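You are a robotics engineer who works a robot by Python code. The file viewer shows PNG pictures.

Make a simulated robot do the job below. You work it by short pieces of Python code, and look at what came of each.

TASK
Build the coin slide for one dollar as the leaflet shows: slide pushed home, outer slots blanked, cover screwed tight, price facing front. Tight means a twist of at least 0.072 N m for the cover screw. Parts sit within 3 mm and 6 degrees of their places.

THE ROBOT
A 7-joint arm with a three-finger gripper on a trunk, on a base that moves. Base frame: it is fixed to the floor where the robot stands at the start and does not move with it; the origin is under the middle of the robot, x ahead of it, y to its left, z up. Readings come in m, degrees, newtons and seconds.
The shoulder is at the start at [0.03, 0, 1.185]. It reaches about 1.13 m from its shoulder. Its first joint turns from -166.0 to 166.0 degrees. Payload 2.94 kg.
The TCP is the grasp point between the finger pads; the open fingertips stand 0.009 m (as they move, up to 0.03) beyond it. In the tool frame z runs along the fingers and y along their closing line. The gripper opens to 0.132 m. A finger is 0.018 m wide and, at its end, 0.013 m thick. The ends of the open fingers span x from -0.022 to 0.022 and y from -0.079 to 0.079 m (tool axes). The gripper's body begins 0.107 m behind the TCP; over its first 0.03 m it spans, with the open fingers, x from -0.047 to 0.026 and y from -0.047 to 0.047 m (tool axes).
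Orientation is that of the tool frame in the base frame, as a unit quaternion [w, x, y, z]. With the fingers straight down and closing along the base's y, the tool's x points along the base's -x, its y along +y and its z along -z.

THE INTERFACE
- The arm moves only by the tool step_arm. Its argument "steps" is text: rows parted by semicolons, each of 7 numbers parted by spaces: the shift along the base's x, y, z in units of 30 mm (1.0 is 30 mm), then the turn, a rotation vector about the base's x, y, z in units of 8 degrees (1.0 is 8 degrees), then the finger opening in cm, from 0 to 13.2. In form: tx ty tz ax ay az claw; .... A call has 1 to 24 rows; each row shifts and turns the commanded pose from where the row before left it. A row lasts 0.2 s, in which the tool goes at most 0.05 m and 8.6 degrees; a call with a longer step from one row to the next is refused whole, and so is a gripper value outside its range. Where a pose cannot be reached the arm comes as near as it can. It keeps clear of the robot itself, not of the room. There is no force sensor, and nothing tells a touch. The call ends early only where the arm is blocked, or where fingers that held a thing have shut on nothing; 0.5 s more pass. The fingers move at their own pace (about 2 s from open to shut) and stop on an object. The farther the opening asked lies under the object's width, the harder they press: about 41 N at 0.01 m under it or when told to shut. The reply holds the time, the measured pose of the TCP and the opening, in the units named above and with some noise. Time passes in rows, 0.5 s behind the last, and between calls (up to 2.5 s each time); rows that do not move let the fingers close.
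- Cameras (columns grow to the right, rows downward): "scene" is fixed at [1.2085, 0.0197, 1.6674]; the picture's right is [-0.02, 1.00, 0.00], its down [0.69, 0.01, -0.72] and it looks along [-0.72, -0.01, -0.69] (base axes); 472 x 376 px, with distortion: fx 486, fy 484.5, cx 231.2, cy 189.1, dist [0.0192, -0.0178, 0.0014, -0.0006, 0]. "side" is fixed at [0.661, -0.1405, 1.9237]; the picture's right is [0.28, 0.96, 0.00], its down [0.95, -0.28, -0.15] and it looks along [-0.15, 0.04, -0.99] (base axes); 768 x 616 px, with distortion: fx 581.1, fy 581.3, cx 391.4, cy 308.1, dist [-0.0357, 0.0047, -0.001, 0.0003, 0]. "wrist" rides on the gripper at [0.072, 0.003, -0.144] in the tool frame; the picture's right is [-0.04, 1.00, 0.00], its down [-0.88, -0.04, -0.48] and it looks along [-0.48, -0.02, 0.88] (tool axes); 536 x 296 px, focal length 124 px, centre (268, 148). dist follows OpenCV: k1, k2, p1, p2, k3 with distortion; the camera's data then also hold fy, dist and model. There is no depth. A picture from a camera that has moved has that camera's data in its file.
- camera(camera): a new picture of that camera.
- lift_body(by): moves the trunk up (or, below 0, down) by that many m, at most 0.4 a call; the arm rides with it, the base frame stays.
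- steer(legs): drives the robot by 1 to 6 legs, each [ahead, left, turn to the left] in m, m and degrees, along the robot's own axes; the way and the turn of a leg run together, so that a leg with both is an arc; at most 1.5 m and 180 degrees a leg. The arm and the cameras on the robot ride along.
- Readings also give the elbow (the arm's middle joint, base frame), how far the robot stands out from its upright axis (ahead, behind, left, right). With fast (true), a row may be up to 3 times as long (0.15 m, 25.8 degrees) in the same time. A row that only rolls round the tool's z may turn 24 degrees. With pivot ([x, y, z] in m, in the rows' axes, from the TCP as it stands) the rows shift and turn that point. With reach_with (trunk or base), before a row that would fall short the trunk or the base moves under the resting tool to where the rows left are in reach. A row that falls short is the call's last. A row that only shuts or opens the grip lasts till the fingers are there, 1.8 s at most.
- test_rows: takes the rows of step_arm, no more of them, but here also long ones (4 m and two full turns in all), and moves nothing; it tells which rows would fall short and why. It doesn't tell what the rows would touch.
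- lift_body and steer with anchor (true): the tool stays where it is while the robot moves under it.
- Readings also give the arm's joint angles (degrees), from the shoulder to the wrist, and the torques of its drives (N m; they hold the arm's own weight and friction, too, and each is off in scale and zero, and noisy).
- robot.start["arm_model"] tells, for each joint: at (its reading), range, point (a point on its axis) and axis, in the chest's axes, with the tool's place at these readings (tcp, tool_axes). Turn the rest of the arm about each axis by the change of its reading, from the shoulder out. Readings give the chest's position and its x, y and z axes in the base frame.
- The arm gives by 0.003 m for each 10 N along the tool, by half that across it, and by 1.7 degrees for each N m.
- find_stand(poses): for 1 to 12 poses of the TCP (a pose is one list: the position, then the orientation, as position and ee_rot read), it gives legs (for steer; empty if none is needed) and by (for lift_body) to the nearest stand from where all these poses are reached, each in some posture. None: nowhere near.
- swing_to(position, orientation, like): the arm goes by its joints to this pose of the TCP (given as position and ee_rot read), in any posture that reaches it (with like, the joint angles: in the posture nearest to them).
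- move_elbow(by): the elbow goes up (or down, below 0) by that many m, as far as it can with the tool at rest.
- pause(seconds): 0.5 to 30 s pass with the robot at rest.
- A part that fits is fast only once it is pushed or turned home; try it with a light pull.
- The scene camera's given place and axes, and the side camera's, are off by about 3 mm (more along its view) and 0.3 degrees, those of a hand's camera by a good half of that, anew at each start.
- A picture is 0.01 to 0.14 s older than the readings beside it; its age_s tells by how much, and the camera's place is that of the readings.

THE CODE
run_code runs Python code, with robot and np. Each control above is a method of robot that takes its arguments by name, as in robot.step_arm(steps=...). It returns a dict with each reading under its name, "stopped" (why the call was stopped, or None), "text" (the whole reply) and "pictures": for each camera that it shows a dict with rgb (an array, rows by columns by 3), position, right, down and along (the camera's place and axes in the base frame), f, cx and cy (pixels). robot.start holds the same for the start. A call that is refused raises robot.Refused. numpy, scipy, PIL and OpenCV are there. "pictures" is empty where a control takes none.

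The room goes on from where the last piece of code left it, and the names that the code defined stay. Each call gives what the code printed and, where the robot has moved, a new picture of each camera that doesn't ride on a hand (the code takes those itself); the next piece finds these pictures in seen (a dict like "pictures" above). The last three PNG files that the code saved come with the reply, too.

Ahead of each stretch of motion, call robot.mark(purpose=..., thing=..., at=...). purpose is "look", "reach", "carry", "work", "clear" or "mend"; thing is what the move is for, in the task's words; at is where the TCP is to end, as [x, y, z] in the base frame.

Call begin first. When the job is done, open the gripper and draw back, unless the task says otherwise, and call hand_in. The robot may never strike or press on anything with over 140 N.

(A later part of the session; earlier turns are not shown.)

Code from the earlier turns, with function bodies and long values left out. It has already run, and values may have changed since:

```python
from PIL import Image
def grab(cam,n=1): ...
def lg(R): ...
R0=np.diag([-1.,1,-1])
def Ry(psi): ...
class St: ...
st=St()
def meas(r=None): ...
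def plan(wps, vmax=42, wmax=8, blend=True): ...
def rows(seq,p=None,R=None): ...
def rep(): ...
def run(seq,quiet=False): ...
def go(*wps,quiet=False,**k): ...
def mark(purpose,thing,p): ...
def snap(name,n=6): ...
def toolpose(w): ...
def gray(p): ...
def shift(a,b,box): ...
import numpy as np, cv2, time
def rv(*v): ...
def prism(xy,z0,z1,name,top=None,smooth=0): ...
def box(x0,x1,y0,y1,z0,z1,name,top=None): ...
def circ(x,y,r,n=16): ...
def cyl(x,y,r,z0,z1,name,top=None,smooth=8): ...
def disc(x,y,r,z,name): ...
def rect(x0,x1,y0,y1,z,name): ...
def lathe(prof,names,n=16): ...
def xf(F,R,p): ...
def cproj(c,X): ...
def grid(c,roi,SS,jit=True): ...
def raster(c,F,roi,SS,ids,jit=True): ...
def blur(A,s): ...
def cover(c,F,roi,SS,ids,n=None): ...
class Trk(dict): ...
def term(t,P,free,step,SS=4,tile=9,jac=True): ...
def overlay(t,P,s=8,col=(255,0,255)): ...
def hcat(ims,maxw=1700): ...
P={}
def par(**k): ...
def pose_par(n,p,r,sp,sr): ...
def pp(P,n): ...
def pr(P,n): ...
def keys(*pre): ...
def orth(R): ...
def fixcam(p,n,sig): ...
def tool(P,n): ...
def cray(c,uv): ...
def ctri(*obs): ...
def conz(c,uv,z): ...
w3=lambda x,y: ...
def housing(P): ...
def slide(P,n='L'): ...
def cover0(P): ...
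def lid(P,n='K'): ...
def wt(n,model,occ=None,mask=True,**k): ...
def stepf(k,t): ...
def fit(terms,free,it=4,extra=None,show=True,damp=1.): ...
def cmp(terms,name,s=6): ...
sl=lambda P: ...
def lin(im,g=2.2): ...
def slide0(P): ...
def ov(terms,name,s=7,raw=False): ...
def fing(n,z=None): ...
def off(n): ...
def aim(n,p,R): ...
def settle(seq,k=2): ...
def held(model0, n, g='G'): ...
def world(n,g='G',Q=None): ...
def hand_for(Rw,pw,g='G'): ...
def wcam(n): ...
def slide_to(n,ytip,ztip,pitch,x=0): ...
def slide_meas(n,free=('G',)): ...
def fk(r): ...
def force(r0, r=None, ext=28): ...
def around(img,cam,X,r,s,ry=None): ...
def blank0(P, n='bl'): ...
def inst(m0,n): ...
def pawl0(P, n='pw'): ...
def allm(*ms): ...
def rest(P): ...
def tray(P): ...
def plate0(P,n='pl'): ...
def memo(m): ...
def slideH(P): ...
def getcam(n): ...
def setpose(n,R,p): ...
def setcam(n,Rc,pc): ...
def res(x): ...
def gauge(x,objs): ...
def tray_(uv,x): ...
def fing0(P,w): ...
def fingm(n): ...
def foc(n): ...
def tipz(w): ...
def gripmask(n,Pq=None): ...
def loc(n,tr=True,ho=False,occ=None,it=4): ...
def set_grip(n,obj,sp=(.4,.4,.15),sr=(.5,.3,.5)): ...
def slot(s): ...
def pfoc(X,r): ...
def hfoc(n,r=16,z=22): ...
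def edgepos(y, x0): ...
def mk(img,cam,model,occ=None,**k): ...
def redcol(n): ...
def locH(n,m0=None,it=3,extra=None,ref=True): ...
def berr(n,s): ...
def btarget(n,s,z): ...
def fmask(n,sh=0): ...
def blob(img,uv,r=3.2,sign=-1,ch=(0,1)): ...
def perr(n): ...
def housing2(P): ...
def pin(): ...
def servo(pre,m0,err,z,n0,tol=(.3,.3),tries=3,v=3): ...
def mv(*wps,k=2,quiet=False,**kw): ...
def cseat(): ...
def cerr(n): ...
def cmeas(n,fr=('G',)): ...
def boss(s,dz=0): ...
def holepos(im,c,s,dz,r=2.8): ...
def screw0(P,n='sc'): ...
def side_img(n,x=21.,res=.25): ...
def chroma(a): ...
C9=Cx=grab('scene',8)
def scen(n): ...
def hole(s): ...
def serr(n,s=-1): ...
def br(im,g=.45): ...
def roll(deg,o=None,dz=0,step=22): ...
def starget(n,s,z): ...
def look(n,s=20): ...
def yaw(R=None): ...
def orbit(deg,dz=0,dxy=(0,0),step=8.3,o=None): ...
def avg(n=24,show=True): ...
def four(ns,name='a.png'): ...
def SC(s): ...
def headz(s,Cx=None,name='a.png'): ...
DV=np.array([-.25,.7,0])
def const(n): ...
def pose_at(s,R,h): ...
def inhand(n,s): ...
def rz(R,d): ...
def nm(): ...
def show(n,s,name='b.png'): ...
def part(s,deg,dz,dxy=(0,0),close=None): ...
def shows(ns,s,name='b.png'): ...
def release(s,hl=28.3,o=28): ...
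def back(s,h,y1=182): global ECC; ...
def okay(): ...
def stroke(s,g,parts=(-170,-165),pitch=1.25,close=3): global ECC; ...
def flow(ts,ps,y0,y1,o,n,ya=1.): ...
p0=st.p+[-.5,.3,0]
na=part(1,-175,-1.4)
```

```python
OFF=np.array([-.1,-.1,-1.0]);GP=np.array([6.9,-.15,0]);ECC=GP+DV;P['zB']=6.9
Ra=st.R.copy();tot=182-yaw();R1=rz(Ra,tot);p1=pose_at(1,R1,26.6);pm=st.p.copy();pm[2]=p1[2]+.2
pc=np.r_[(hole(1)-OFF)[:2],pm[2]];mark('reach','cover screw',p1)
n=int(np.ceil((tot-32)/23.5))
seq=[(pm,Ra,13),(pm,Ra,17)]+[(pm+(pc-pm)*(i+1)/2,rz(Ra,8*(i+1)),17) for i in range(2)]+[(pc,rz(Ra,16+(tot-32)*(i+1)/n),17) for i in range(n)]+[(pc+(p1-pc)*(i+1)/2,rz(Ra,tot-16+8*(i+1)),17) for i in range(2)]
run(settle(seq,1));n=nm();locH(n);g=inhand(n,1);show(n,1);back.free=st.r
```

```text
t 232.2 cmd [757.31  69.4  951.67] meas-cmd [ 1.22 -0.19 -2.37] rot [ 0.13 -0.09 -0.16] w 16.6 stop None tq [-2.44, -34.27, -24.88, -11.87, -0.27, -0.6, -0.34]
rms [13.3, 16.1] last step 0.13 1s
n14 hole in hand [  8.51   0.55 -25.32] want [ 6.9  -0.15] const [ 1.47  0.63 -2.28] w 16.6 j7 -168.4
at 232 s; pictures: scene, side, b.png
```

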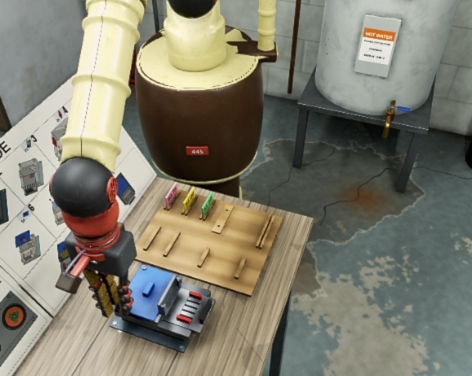

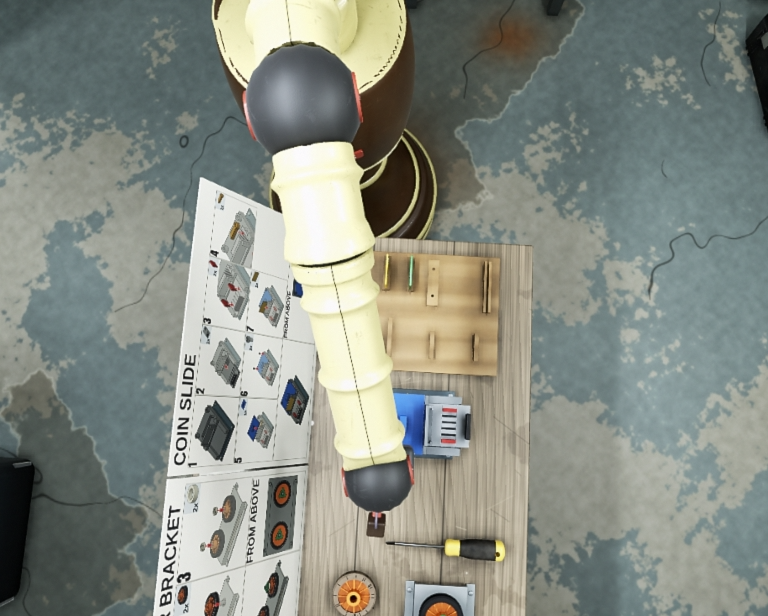

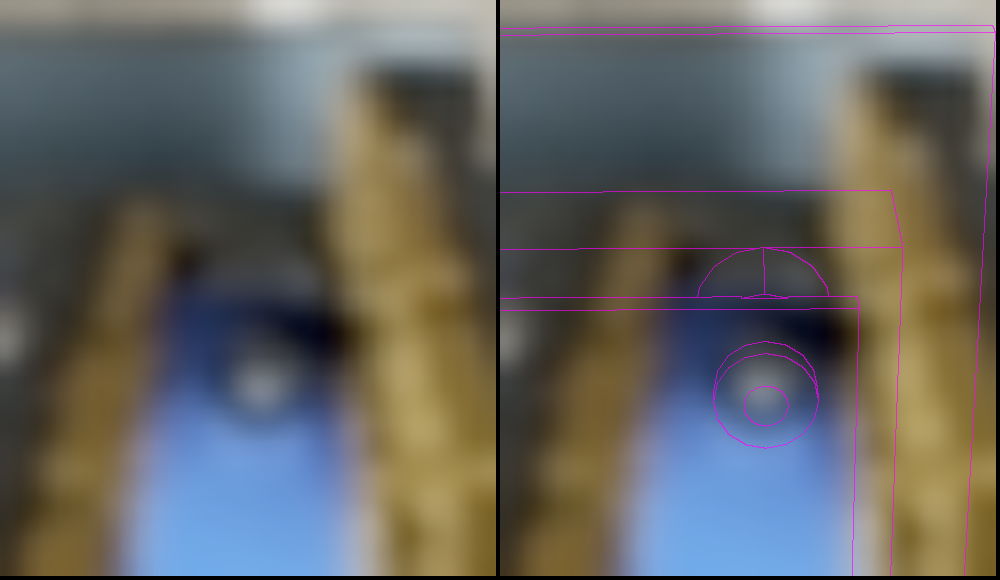

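```python
p1=st.p+[-.9,-.5,.4];mark('work','cover screw',p1)
run([(p1,st.R.copy(),17),(p1,st.R.copy(),3)]);n=nm();locH(n);g=inhand(n,1);print(force(back.free))
def okay(): return -.6<st.r['joint torques'][6]<-.18 and abs(st.r['gripper_width']-.0087)<.0007
if okay() and 5.5<g[0]<8.2: stroke(1,g,pitch=1.0,close=None)
else: show(n,1)
```

```text
t 233.7 cmd [756.41  68.9  952.07] meas-cmd [ 1.2   0.2  -2.87] rot [ 0.13 -0.09 -0.18] w 9.0 stop None tq [-0.9, -34.21, -27.04, -12.52, -0.2, -0.23, -0.37]
rms [13.8, 12.8] last step 0.08 1s
n15 hole in hand [  7.34  -0.3  -26.01] want [ 6.9  -0.15] const [ 1.18  0.18 -1.97] w 9.0 j7 -168.4
[ 1.1  0.5 -2.6]
t 238.3 cmd [742.53  66.09 951.6 ] meas-cmd [ 1.51  1.25 -1.5 ] rot [ 0.53 -0.21 -0.48] w 8.4 stop None tq [1.27, -35.35, -26.31, -11.52, -0.91, 1.4, -0.39]
rms [13.1, 8.3] last step 0.20 1s
n16 hole in hand [  7.46  -0.56 -24.93] want [ 6.9  -0.15] const [ 0.92  0.65 -2.64] w 8.4 j7 1.8
force [ 5.8  4.6 -6.1] t7 -0.39
t 242.7 cmd [755.42  71.81 951.14] meas-cmd [ 1.12  0.09 -0.84] rot [ 0.18 -0.42 -0.35] w 8.4 stop None tq [-1.02, -35.01, -26.23, -12.51, 0.05, 0.9, -0.42]
rms [16.2, 15.9] last step 0.23 1s
n17 hole in hand [  5.92  -0.36 -26.69] want [ 6.9  -0.15] const [-0.04 -0.59 -0.34] w 8.4 j7 167.0
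force [ 5.   0.6 -5.1] t7 -0.42
at 243 s; pictures: scene, side, b.png
```

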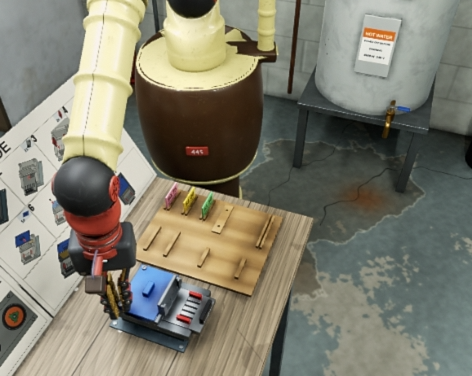

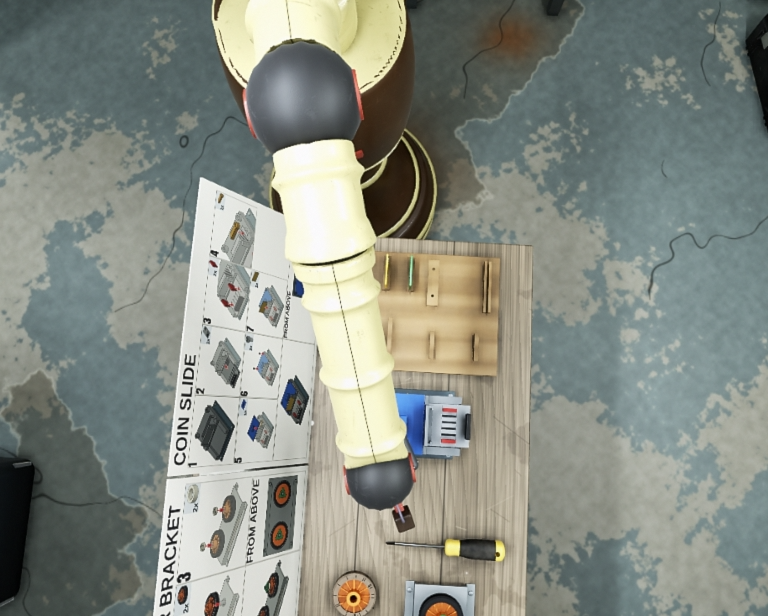

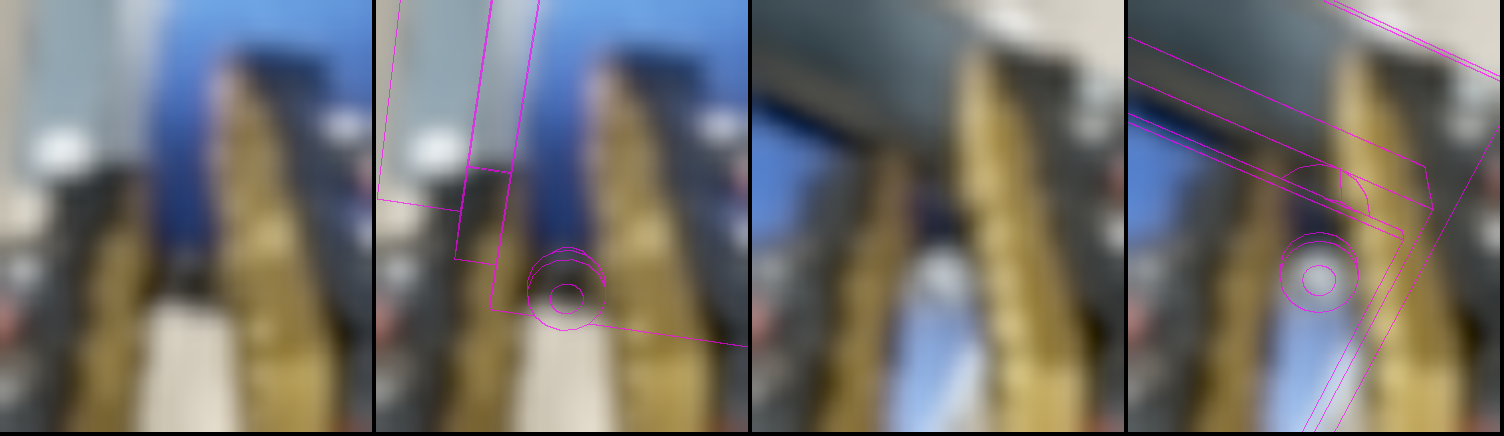

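```python
OFF=np.array([0,-.3,-.7]);turned={-1:1366,1:670}
def rewind(s,h,y1=182,hl=27.8,o=28):
    global ECC
    ECC=GP+DV
    tot=(y1-yaw());Ra=st.R.copy();R1=rz(Ra,tot);p1=pose_at(s,R1,h);pm=st.p.copy();pm[2]=pose_at(s,R1,hl)[2]
    mark('reach','cover screw',p1)
    n=int(np.ceil((tot-16)/23.5))
    seq=[(st.p.copy(),Ra,14),(pm,Ra,18),(pm,Ra,o)]+[(pm,rz(Ra,(tot-16)*(i+1)/n),o) for i in range(n)]+[(pm+(p1-pm)*(i+1)/2,rz(Ra,tot-16+8*(i+1)),15) for i in range(2)]
    run(settle(seq,1));n=nm();locH(n);g=inhand(n,s);show(n,s);back.free=st.r;return n,g
def stroke(s,g,parts=(-170,-165),pitch=.8,close=3,bias=.5):
    global ECC
    ECC=np.array([g[0],-.15,0])+DV;ns=[];h=-g[2]-(.3 if close is not None else 0)
    for i,d in enumerate(parts):
        h+=pitch*d/360;e=pose_at(s,st.R,h-bias)-st.p
        ns.append(part(s,d,e[2],e[:2],close=close if i==0 else None));turned[s]-=d;P['zA' if s<0 else 'zB']=max(3.7,7.66-.8*turned[s]/360)
        if not okay(): print('torque or opening changed');break
    shows(ns[-2:],s);print(turned);return ns
def good(g,hmax): return 5.8<abs(g[0]-.3)+.3<8.0 and abs(g[1]+.15)<1.3 and -g[2]<hmax
n,g=rewind(1,26.2)
if good(g,26.9): stroke(1,g)
```

```text
t 248.0 cmd [757.21  69.6  950.97] meas-cmd [ 0.53 -0.88 -0.37] rot [ 0.    0.   -0.05] w 14.7 stop None tq [-1.23, -33.86, -25.53, -11.84, -0.33, -0.62, -0.3]
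rms [12.8, 15.0] last step 0.13 1s
n18 hole in hand [  7.28   0.43 -26.56] want [ 6.9  -0.15] const [ 0.31  0.25 -0.33] w 14.7 j7 -168.4
t 253.5 cmd [743.82  66.81 950.15] meas-cmd [ 0.4   1.22 -0.35] rot [ 0.28 -0.16 -0.37] w 8.8 stop None tq [-0.42, -34.36, -28.35, -14.44, -0.58, -1.1, -0.36]
rms [12.8, 7.7] last step 0.24 1s
n19 hole in hand [  7.45  -0.4  -24.99] want [ 6.9  -0.15] const [-0.28 -0.12 -1.11] w 8.8 j7 2.0
force [-1.9  0.6 -2.4] t7 -0.36
t 257.8 cmd [756.61  72.5  949.79] meas-cmd [ 0.28 -0.37 -1.09] rot [-0.02 -0.26 -0.69] w 8.8 stop None tq [-2.77, -34.55, -27.06, -12.62, 0.36, -0.59, -0.35]
rms [12.1, 13.1] last step 0.12 1s
n20 hole in hand [  6.77  -0.1  -25.37] want [ 6.9  -0.15] const [-0.52 -0.51 -0.33] w 8.8 j7 167.5
force [ 0.7 -2.5 -1.9] t7 -0.35
{-1: 1366, 1: 1005}
at 258 s; pictures: scene, side, b.png
```

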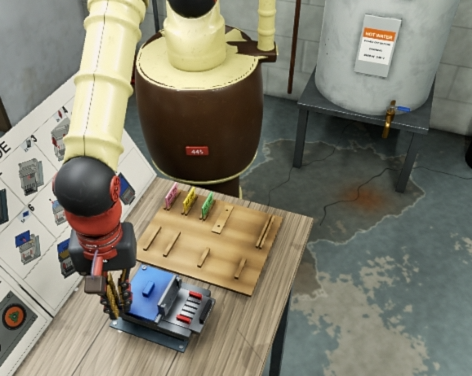

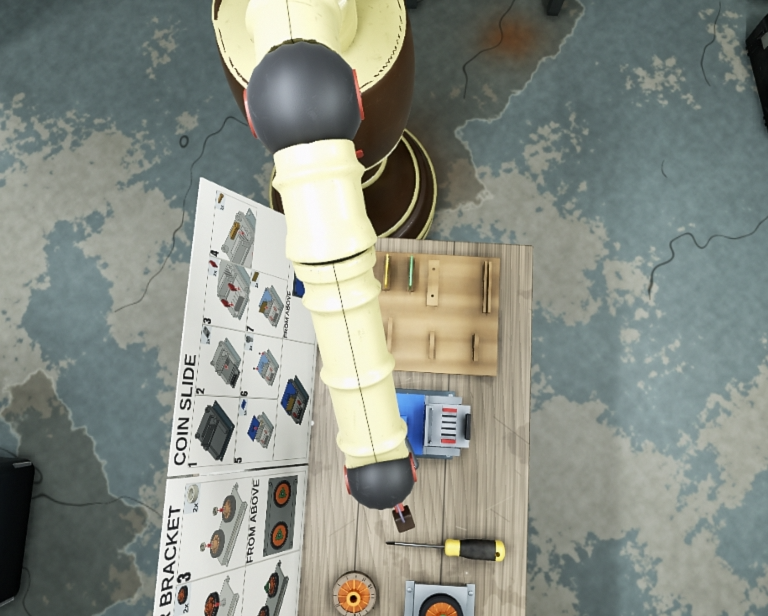

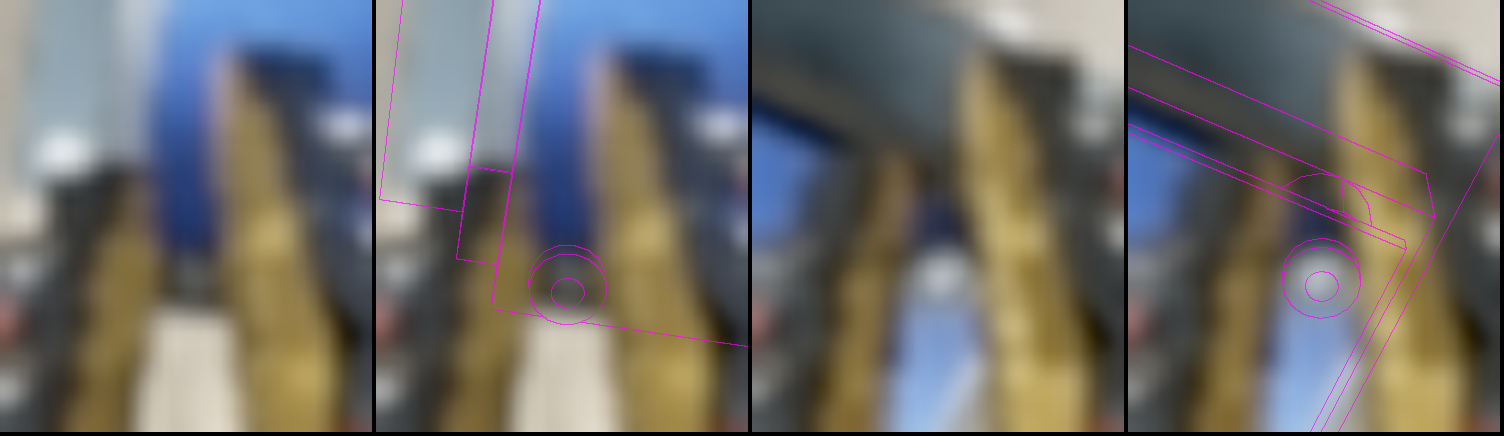

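```python
n,g=rewind(1,25.2)
if good(g,26.1): stroke(1,g,bias=.8)
```

```text
t 262.9 cmd [757.21  69.6  949.97] meas-cmd [-0.02  0.1   0.03] rot [ 0.27 -0.18 -0.16] w 14.7 stop None tq [-0.99, -33.24, -25.43, -12.26, -0.36, -0.6, -0.34]
rms [14.2, 15.5] last step 0.14 1s
n21 hole in hand [  7.25   0.75 -26.53] want [ 6.9  -0.15] const [0.26 0.49 0.66] w 14.7 j7 -168.5
at 263 s; pictures: scene, side, b.png
```

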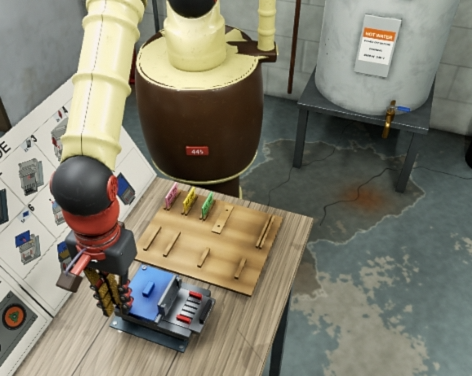

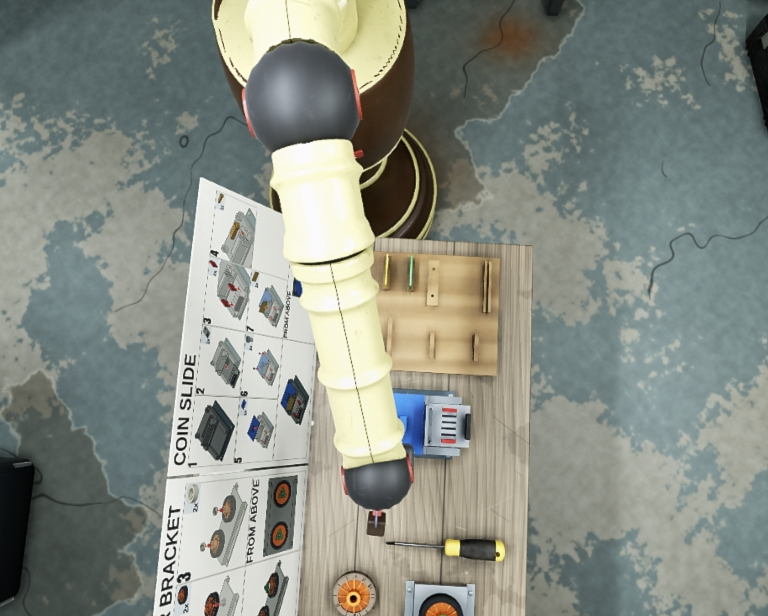

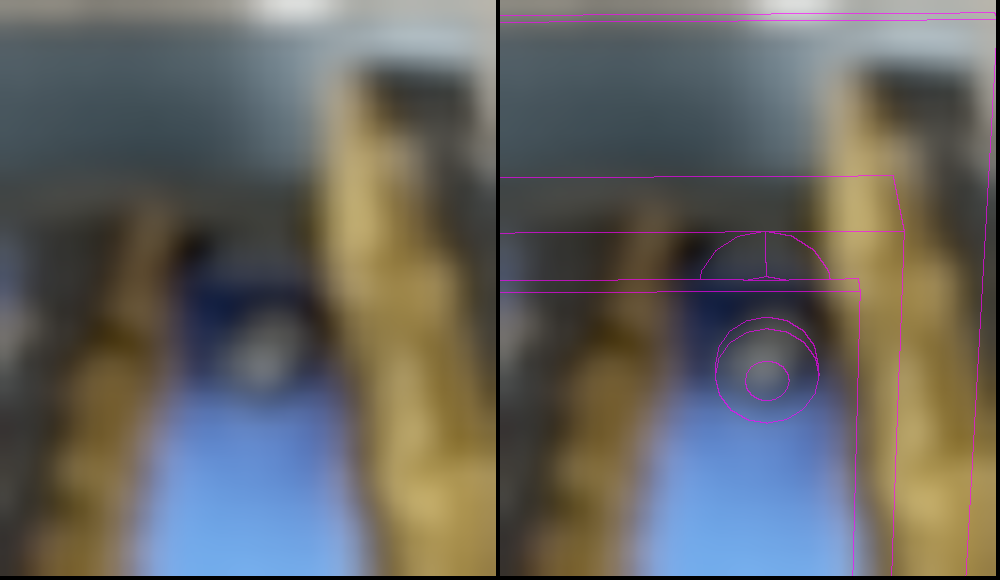

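```python
def pinch(s,g,h,close=3):
    d=st.R@R0@np.array([g[0]-GP[0],g[1]-GP[1],0])*.7+[0,0,h+g[2]];p1=st.p+d;mark('work','cover screw',p1)
    run([(p1,st.R.copy(),st.o),(p1,st.R.copy(),close)]);n=nm();locH(n);g=inhand(n,s);print('force',force(back.free));show(n,s);return g
g=pinch(1,g,25.3)
if okay() and good(g,25.9): stroke(1,g,close=None,bias=.8)
```

```text
t 263.9 cmd [756.99  68.96 948.74] meas-cmd [ 1.3  -0.26  1.16] rot [ 0.18  0.27 -0.05] w 9.0 stop None tq [-1.22, -33.78, -25.32, -11.73, -0.19, -0.35, -0.35]
rms [14.1, 11.8] last step 0.07 1s
n22 hole in hand [  7.32  -0.53 -25.71] want [ 6.9  -0.15] const [ 0.73 -0.15  1.02] w 9.0 j7 -168.6
force [ 1.  -0.4 -0.5]
t 268.5 cmd [743.78  66.81 949.3 ] meas-cmd [ 1.34  0.17 -0.4 ] rot [ 0.22  0.06 -0.48] w 8.4 stop None tq [0.35, -34.09, -27.35, -13.64, -0.51, -1.22, -0.53]
rms [22.2, 11.0] last step 0.26 1s
n23 hole in hand [  5.66   0.41 -24.32] want [ 6.9  -0.15] const [ 1.73 -0.59 -0.92] w 8.4 j7 1.8
force [-2.2  0.4 -1. ] t7 -0.53
t 273.0 cmd [756.64  72.52 948.94] meas-cmd [ 0.52 -0.29  1.06] rot [ 0.21  0.09 -0.69] w 8.4 stop None tq [-2.55, -33.61, -26.64, -13.68, 0.17, -1.46, -0.34]
rms [12.9, 14.2] last step 0.17 1s
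n24 hole in hand [  6.32  -0.22 -25.14] want [ 6.9  -0.15] const [-0.8  -0.95  0.28] w 8.4 j7 167.2
force [-2.3 -2.7  0.2] t7 -0.34
{-1: 1366, 1: 1340}
at 273 s; pictures: scene, side, b.png
```

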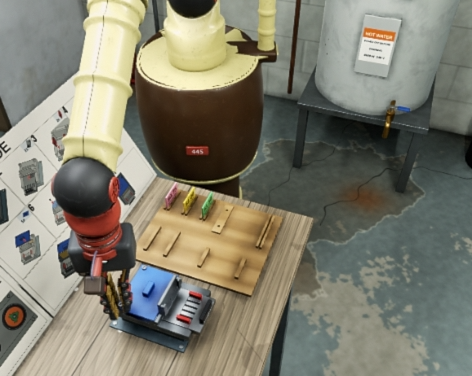

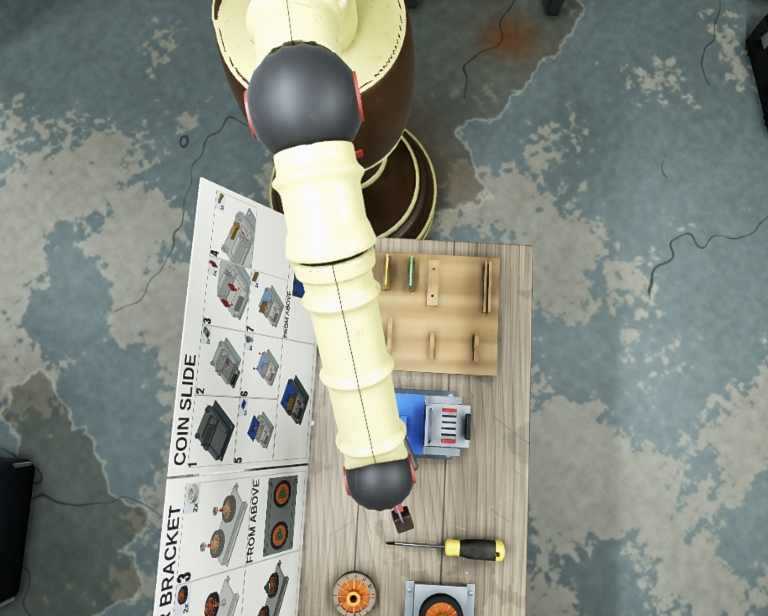

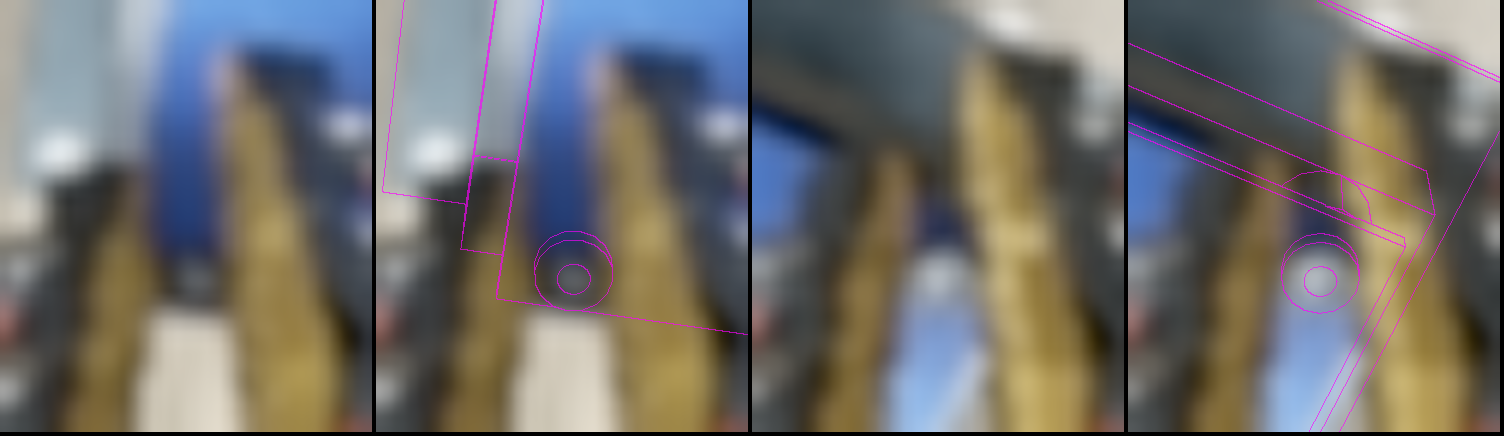

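```python
HD={}
def release(s,hl=27.8,o=28):
    pm=st.p.copy();pm[2]=pose_at(s,st.R,hl)[2];R=st.R.copy();mark('clear','cover screw',pm)
    run([(st.p.copy(),R,14),(pm,R,18),(pm,R,o)]);n=nm();locH(n);inhand(n,s)
    HD[s,turned[s]]=(headz(s,grab('scene',16)),n);return n
def rewind(s,h,y1=182):
    global ECC
    ECC=GP+DV
    tot=(y1-yaw());Ra=st.R.copy();R1=rz(Ra,tot);p1=pose_at(s,R1,h);pm=st.p.copy();o=st.o
    mark('reach','cover screw',p1)
    n=int(np.ceil((tot-16)/23.5))
    seq=[(pm,rz(Ra,(tot-16)*(i+1)/n),o) for i in range(n)]+[(pm+(p1-pm)*(i+1)/2,rz(Ra,tot-16+8*(i+1)),14) for i in range(2)]
    run(settle(seq,1));n=nm();locH(n);g=inhand(n,s);show(n,s);back.free=st.r;return n,g
nr=release(1);show(nr,1,'c.png')
OFF=np.array([.2,.1,0.]);n,g=rewind(1,25.0);OFF=np.array([0,-.3,-.5])
```

```text
t 274.5 cmd [756.64  72.52 952.57] meas-cmd [-0.32 -1.22  0.13] rot [-0.17 -0.2  -0.35] w 28.0 stop None tq [-1.22, -33.25, -25.14, -12.45, -0.4, -0.64, -0.44]
rms [13.6, 12.7] last step 0.10 1s
n25 hole in hand [  6.77  -0.65 -28.58] want [ 6.9  -0.15] const [-0.37 -0.97  0.09] w 28.0 j7 167.3
head uv [120.34 303.69] hole uv [121.03 305.02] model [120.89 305.11] px/mm [-0.089 -0.314] height 4.64 (by hole 4.48)
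t 278.1 cmd [757.01  69.2  949.07] meas-cmd [ 1.02 -0.69  0.53] rot [ 0.11  0.02 -0.05] w 14.0 stop None tq [-0.97, -32.33, -24.64, -11.77, -0.37, -0.39, -0.33]
rms [15.0, 15.8] last step 0.06 1s
n26 hole in hand [  8.16  -0.33 -26.03] want [ 6.9  -0.15] const [ 1.44 -0.11  1.04] w 14.0 j7 -168.7
at 278 s; pictures: scene, side, a.png, c.png, b.png
```

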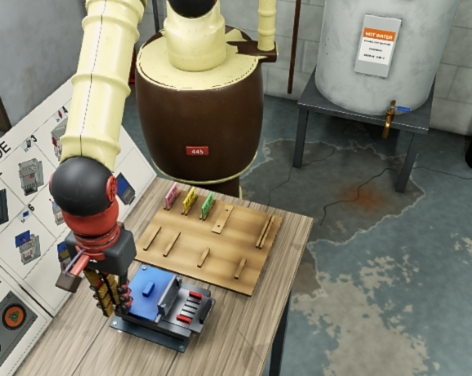

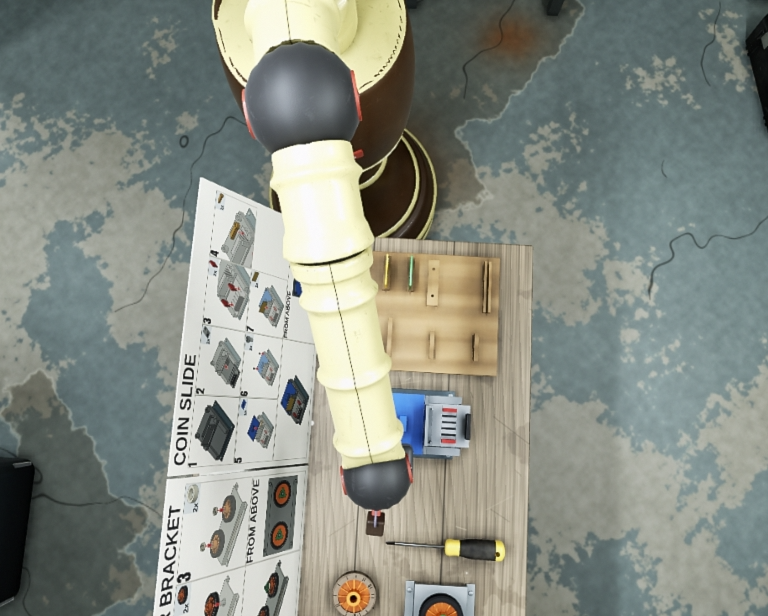

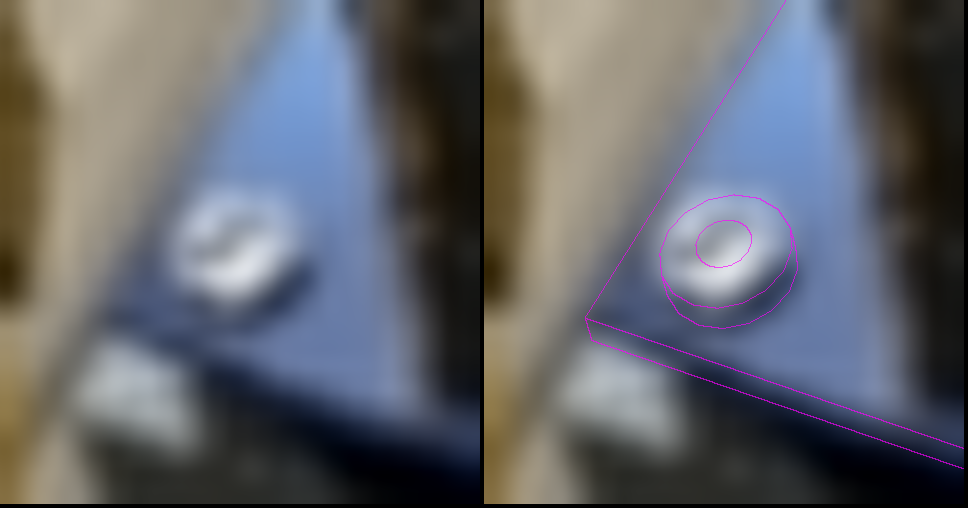

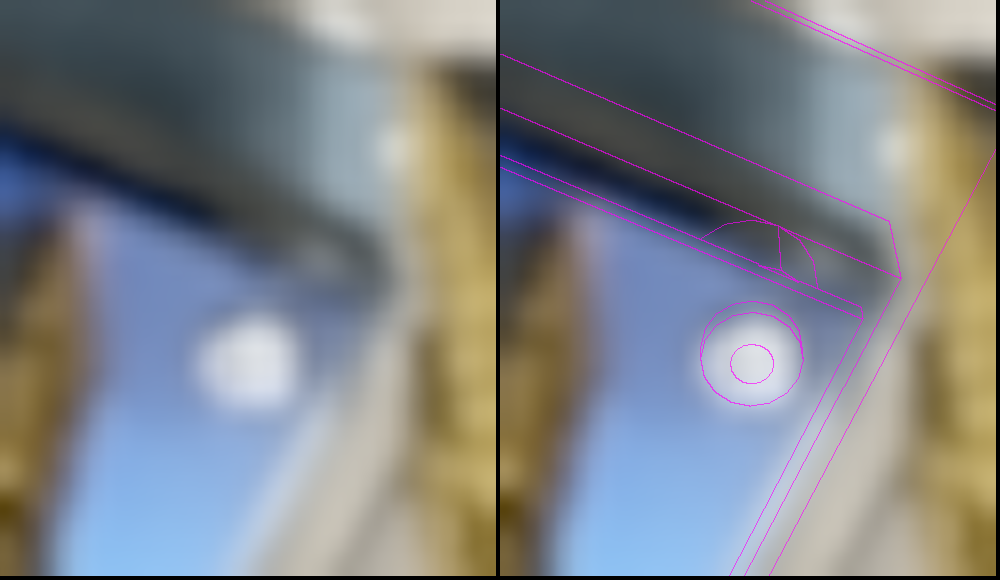

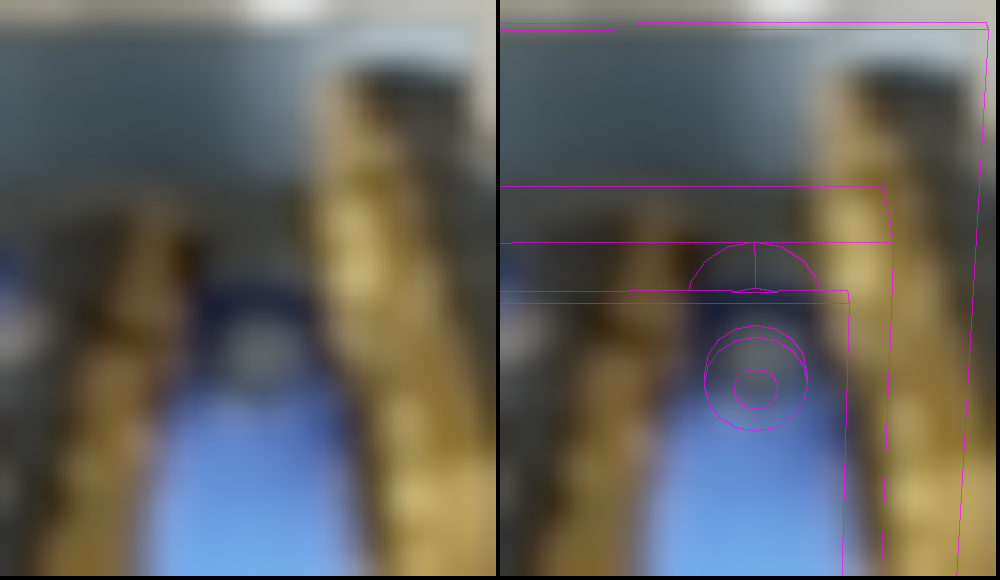

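```python
g[0]-=.7
g=pinch(1,g,25.2,close=0);g[0]-=.5
def okay(): return -.6<st.r['joint torques'][6]<-.2 and abs(st.r['gripper_width']-.0085)<.0008
if okay() and good(g,25.7): stroke(1,g,close=None,bias=.9)
```

```text
t 279.2 cmd [756.62  69.31 948.25] meas-cmd [ 0.43 -0.09  0.15] rot [ 0.04 -0.23 -0.16] w 8.6 stop None tq [-1.36, -32.11, -23.33, -11.02, -0.32, -0.03, -0.35]
rms [14.8, 12.7] last step 0.15 1s
n27 hole in hand [  6.68  -0.3  -24.99] want [ 6.9  -0.15] const [ 0.33 -0.22  0.84] w 8.6 j7 -168.3
force [1.3 0.  0.5]
t 283.9 cmd [744.9   67.04 948.29] meas-cmd [0.05 0.72 1.01] rot [ 0.    0.   -0.25] w 8.6 stop None tq [0.87, -33.23, -24.69, -12.79, -0.69, -0.62, -0.18]
rms [13.6, 7.9] last step 0.28 1s
n28 hole in hand [  5.84  -0.38 -23.81] want [ 6.9  -0.15] const [ 0.25 -0.   -0.41] w 8.6 j7 1.8
force [-1.1  1.3 -0.5] t7 -0.18
torque or opening changed
{-1: 1366, 1: 1510}
at 284 s; pictures: scene, side, b.png
```

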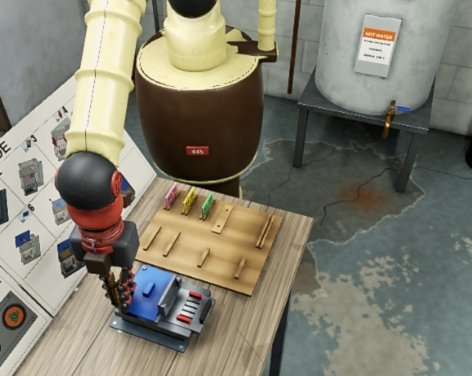

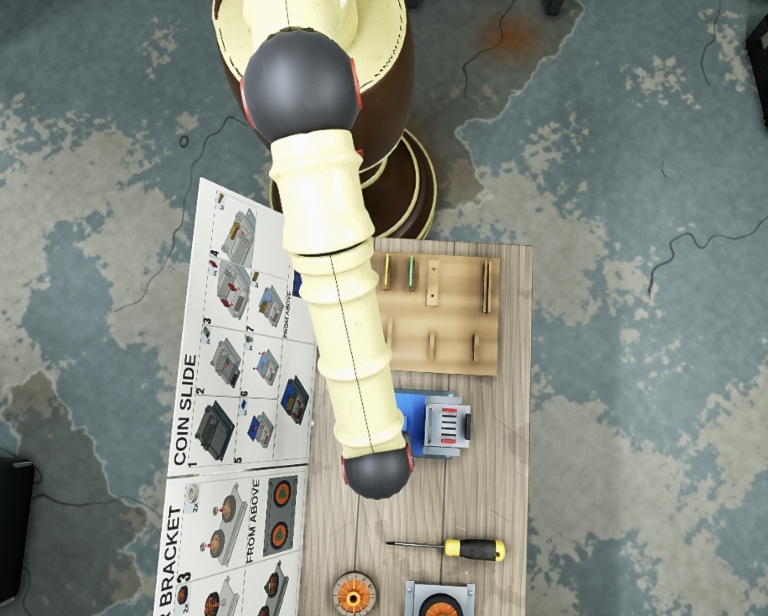

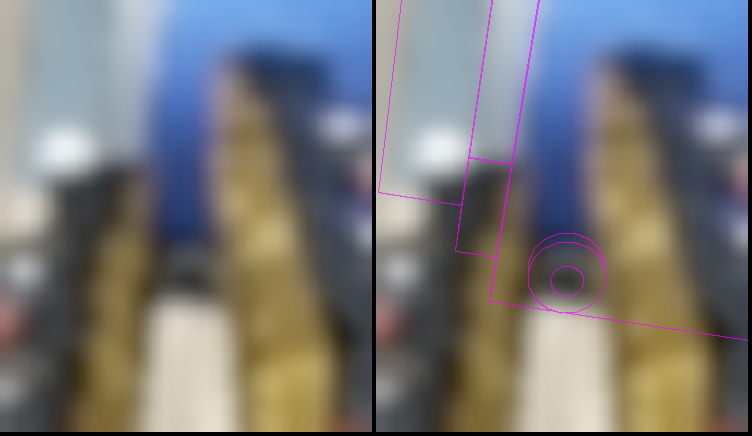

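```python
ECC=np.array([6.6,-.15,0])+DV
def more(s,d,h):
    e=pose_at(s,st.R,h)-st.p;n=part(s,d,e[2],e[:2]);turned[s]-=d;return n
ns=[]
for i in range(2):
    ns.append(more(1,-41,23.6))
    if abs(st.r['gripper_width']-.0085)>.0008: break
shows(ns,1)
```

```text
t 285.5 cmd [744.77  71.41 948.17] meas-cmd [ 0.8  -0.26  0.73] rot [ 0.23 -0.02 -0.57] w 8.6 stop None tq [-0.33, -31.5, -22.93, -10.62, -0.7, -0.38, -0.28]
rms [9.9, 7.8] last step 0.07 1s
n29 hole in hand [  5.94  -0.25 -24.8 ] want [ 6.9  -0.15] const [ 0.64 -0.63  0.71] w 8.6 j7 43.2
force [-0.2  1.2  2.2] t7 -0.28
t 286.8 cmd [747.9   74.59 948.17] meas-cmd [ 0.61 -0.94  0.53] rot [ 0.01 -0.26 -0.15] w 8.4 stop None tq [-1.53, -33.11, -24.39, -11.8, -0.13, -0.5, -0.35]
rms [14.4, 14.0] last step 0.36 1s
n30 hole in hand [  5.9    0.9  -24.85] want [ 6.9  -0.15] const [-0.91 -1.29  0.73] w 8.4 j7 84.3
force [-0.1 -1.  -0.1] t7 -0.35
at 287 s; pictures: scene, side, b.png
```

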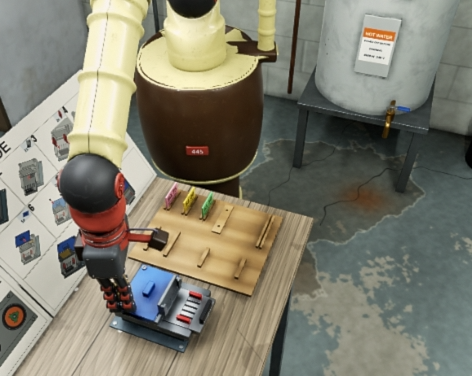

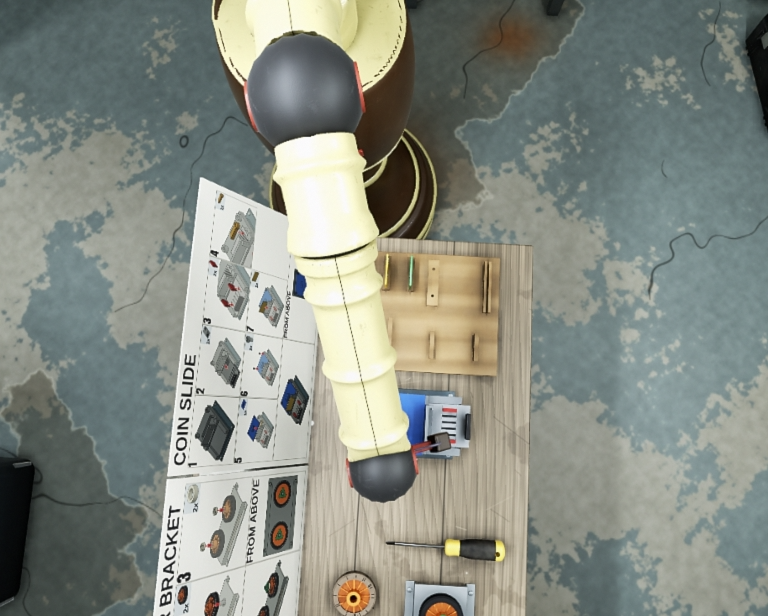

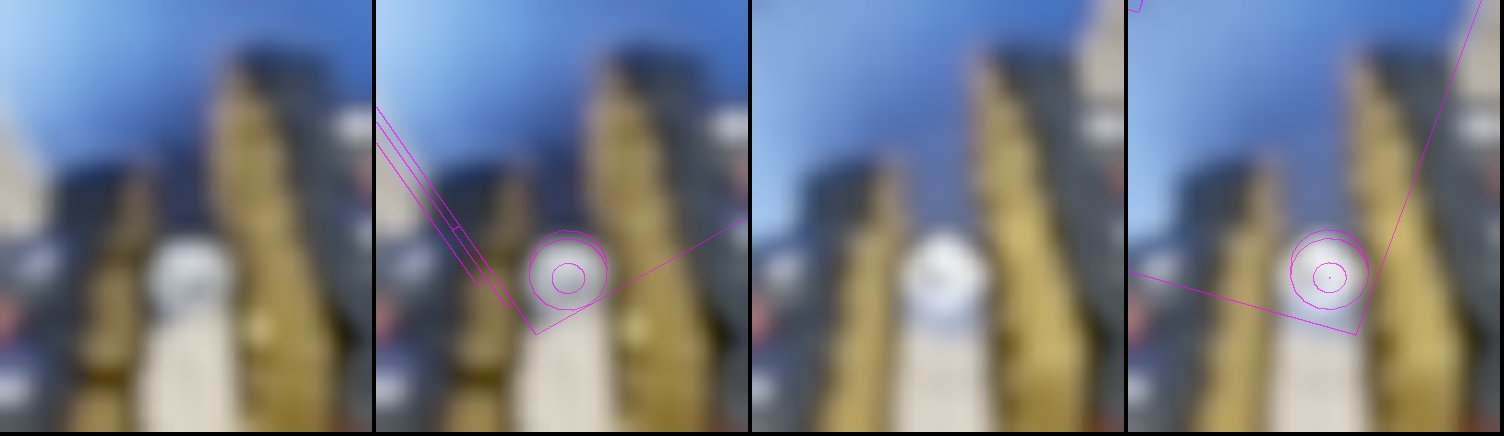

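```python
na=more(1,-83,23.6)
if okay():
    P['zB']=3.94;nr=release(1);shows([na,nr],1,'c.png')
    OFF=np.array([.4,.1,0.]);n,g=rewind(1,25.0);OFF=np.array([0,-.3,-.5])
else: shows([na],1)
```

```text
t 289.3 cmd [756.    72.19 948.17] meas-cmd [1.86 0.49 0.43] rot [-0.15  0.06 -0.58] w 8.8 stop None tq [-0.83, -33.66, -25.87, -12.2, -0.48, -0.87, -0.47]
rms [12.7, 13.5] last step 0.11 1s
n31 hole in hand [  7.12  -0.39 -25.36] want [ 6.9  -0.15] const [ 0.62 -0.28  1.25] w 8.8 j7 167.4
force [-1.6  0.  -0.7] t7 -0.47
t 290.8 cmd [756.    72.19 952.37] meas-cmd [2.74 0.37 0.63] rot [-0.02 -0.26 -0.69] w 28.7 stop None tq [-1.01, -33.31, -25.27, -12.2, -0.3, -0.49, -0.36]
rms [12.7, 13.0] last step 0.16 1s
n32 hole in hand [  8.2   -0.81 -28.37] want [ 6.9  -0.15] const [ 1.6  -0.28  0.12] w 28.7 j7 167.3
head uv [120.86 303.43] hole uv [121.03 305.02] model [120.89 305.11] px/mm [-0.089 -0.314] height 4.98 (by hole 4.82)
t 295.0 cmd [756.81  69.2  949.07] meas-cmd [ 1.04  1.36 -0.07] rot [ 0.    0.   -0.29] w 14.7 stop None tq [-1.46, -33.73, -25.04, -11.81, -0.27, -0.68, -0.47]
rms [16.0, 13.8] last step 0.48 1s
n33 hole in hand [  7.68   0.46 -24.81] want [ 6.9  -0.15] const [ 1.16  0.71 -0.19] w 14.7 j7 -168.2
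at 295 s; pictures: scene, side, a.png, c.png, b.png
```

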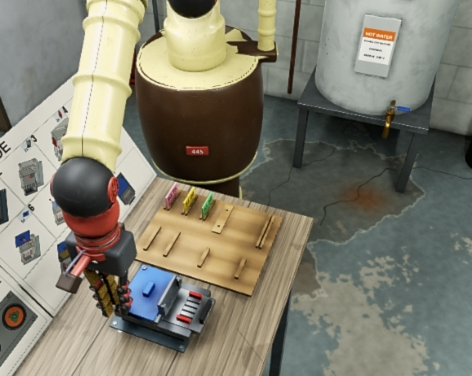

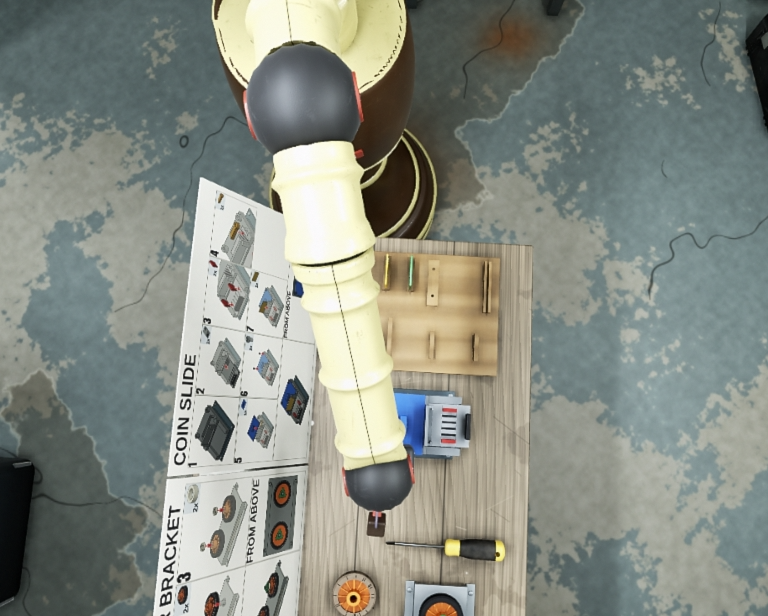

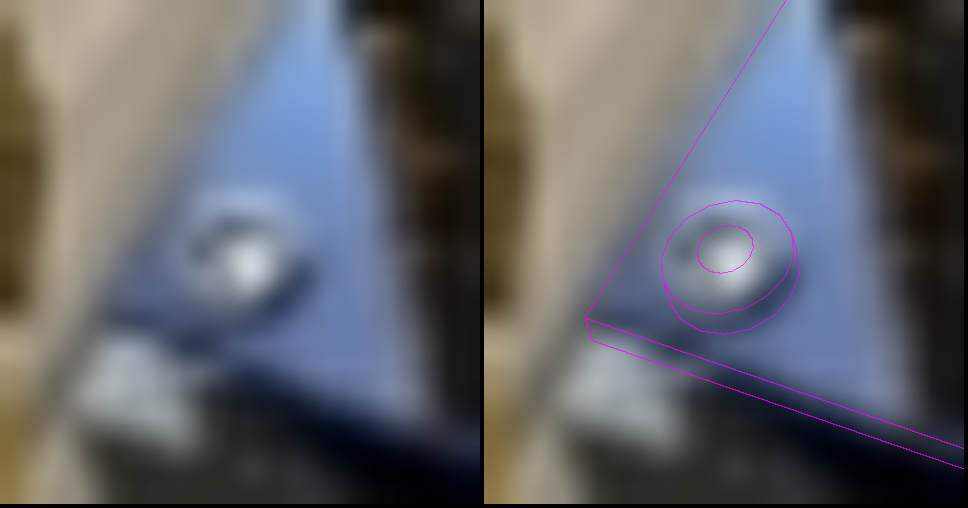

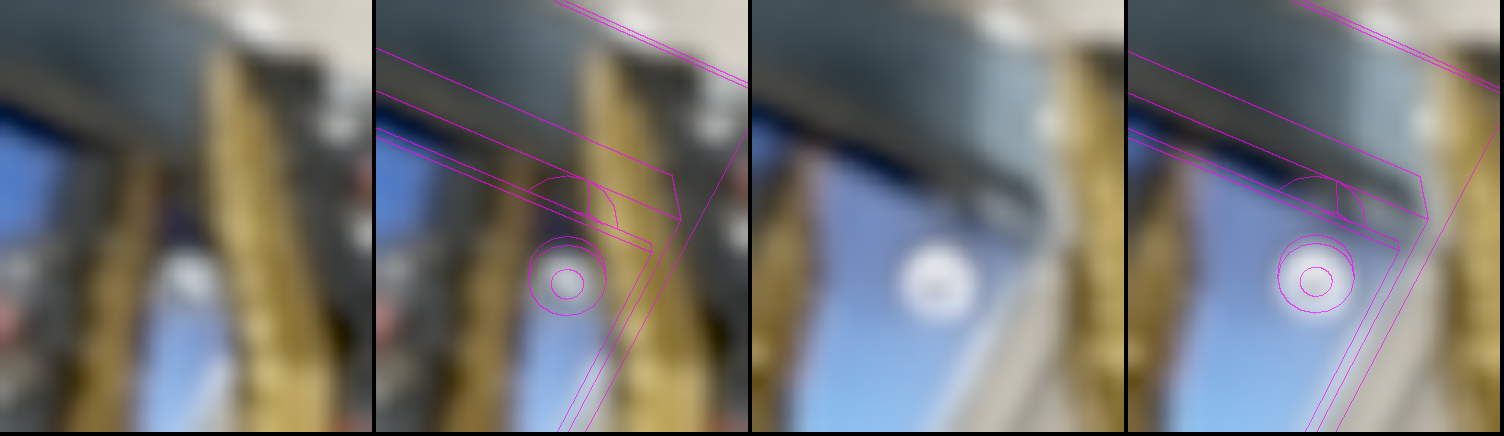

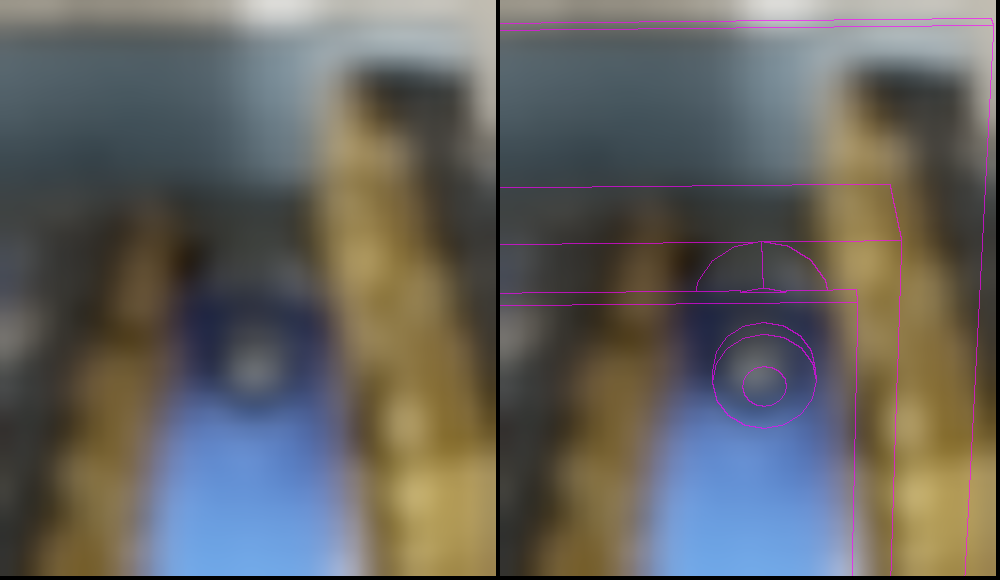

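```python
def up(a,s=28,ip=cv2.INTER_LANCZOS4): return np.clip(cv2.resize(np.ascontiguousarray(a).astype(np.float32),None,fx=s,fy=s,interpolation=ip),0,255).astype(np.uint8)
A=HD[1,1340][0]['rgb'][295:313,112:130];B=HD[1,1675][0]['rgb'][295:313,112:130];Z=C9['rgb'][295:313,112:130]
Image.fromarray(np.vstack([np.hstack([up(A),up(B),up(128+3*(B-A))]),np.hstack([up(A,ip=0),up(B,ip=0),up(Z)])])).save('a.png')
np.set_printoptions(linewidth=200)
print(A[4:15,4:14,0].round().astype(int));print(B[4:15,4:14,0].round().astype(int));print(A[4:15,4:14,2].round().astype(int));print(B[4:15,4:14,2].round().astype(int))
```

```text
[[163 147 135 117 119 117 116 114 117 124]
 [154 138 121 114 118 116 114 112 114 121]
 [146 128 112 119 126 120 119 113 112 117]
 [140 114 113 156 166 152 149 121 112 114]
 [126 102 139 184 150 153 164 130 107 111]
 [101  92 137 141 157 206 177 116 101 110]
 [ 88  82 128 172 211 200 117  60  94 107]
 [ 79  76  81  89 127  98  50  71 101 106]
 [ 65  71  76  71  75  65  81  98 103 104]
 [119  79  56  64  83  93 103 103 102 103]
 [170 152 104  46  33  52  83  96 102 106]]
[[161 148 136 124 120 118 116 115 119 128]
 [153 139 125 117 118 116 113 113 116 123]
 [146 130 113 116 122 124 120 114 113 119]
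 [139 116 108 135 147 156 144 120 113 116]
 [126 102 109 118  99 120 133 127 112 114]
 [104  94 113  98 149 191 143 109 102 110]
 [ 95  90 109 130 149 194 120  64  93 107]
 [ 85  84  86 101 109 104  55  69 100 105]
 [ 68  65  69  66  70  63  70  94 102 103]
 [144 107  60  50  68  83  91 100 103 104]
 [162 141 111  88  58  44  60  85 101 104]]
[[138 129 132 141 173 194 204 206 204 192]
 [132 127 131 152 181 194 199 200 199 191]
 [129 125 132 161 185 188 193 193 192 187]
 [128 120 136 192 208 200 205 188 185 182]
 [124 116 163 209 174 178 200 182 172 175]
 [112 117 163 159 169 220 202 159 160 172]
 [114 119 160 191 222 213 141 103 151 168]
 [115 122 120 116 147 122  85 120 160 167]
 [100 115 119 108 110 106 130 155 165 167]
 [145 112  92 102 126 143 160 165 165 166]
 [187 172 127  72  66  94 133 152 161 166]]
[[136 131 135 150 176 196 205 208 207 194]
 [132 130 137 158 183 196 200 202 202 192]
 [130 130 136 162 184 194 196 196 196 190]
 [130 126 138 178 194 208 203 190 189 186]
 [127 123 142 151 128 150 173 184 181 180]
 [121 128 148 124 166 208 171 156 165 175]
 [125 133 148 155 164 209 146 109 154 171]
 [123 131 128 131 132 130  92 121 164 170]
 [100 106 110 103 107 106 121 154 168 169]
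 [166 136  92  85 110 133 149 162 169 169]
 [177 160 131 111  89  83 107 138 159 165]]
at 295 s; pictures: a.png
```

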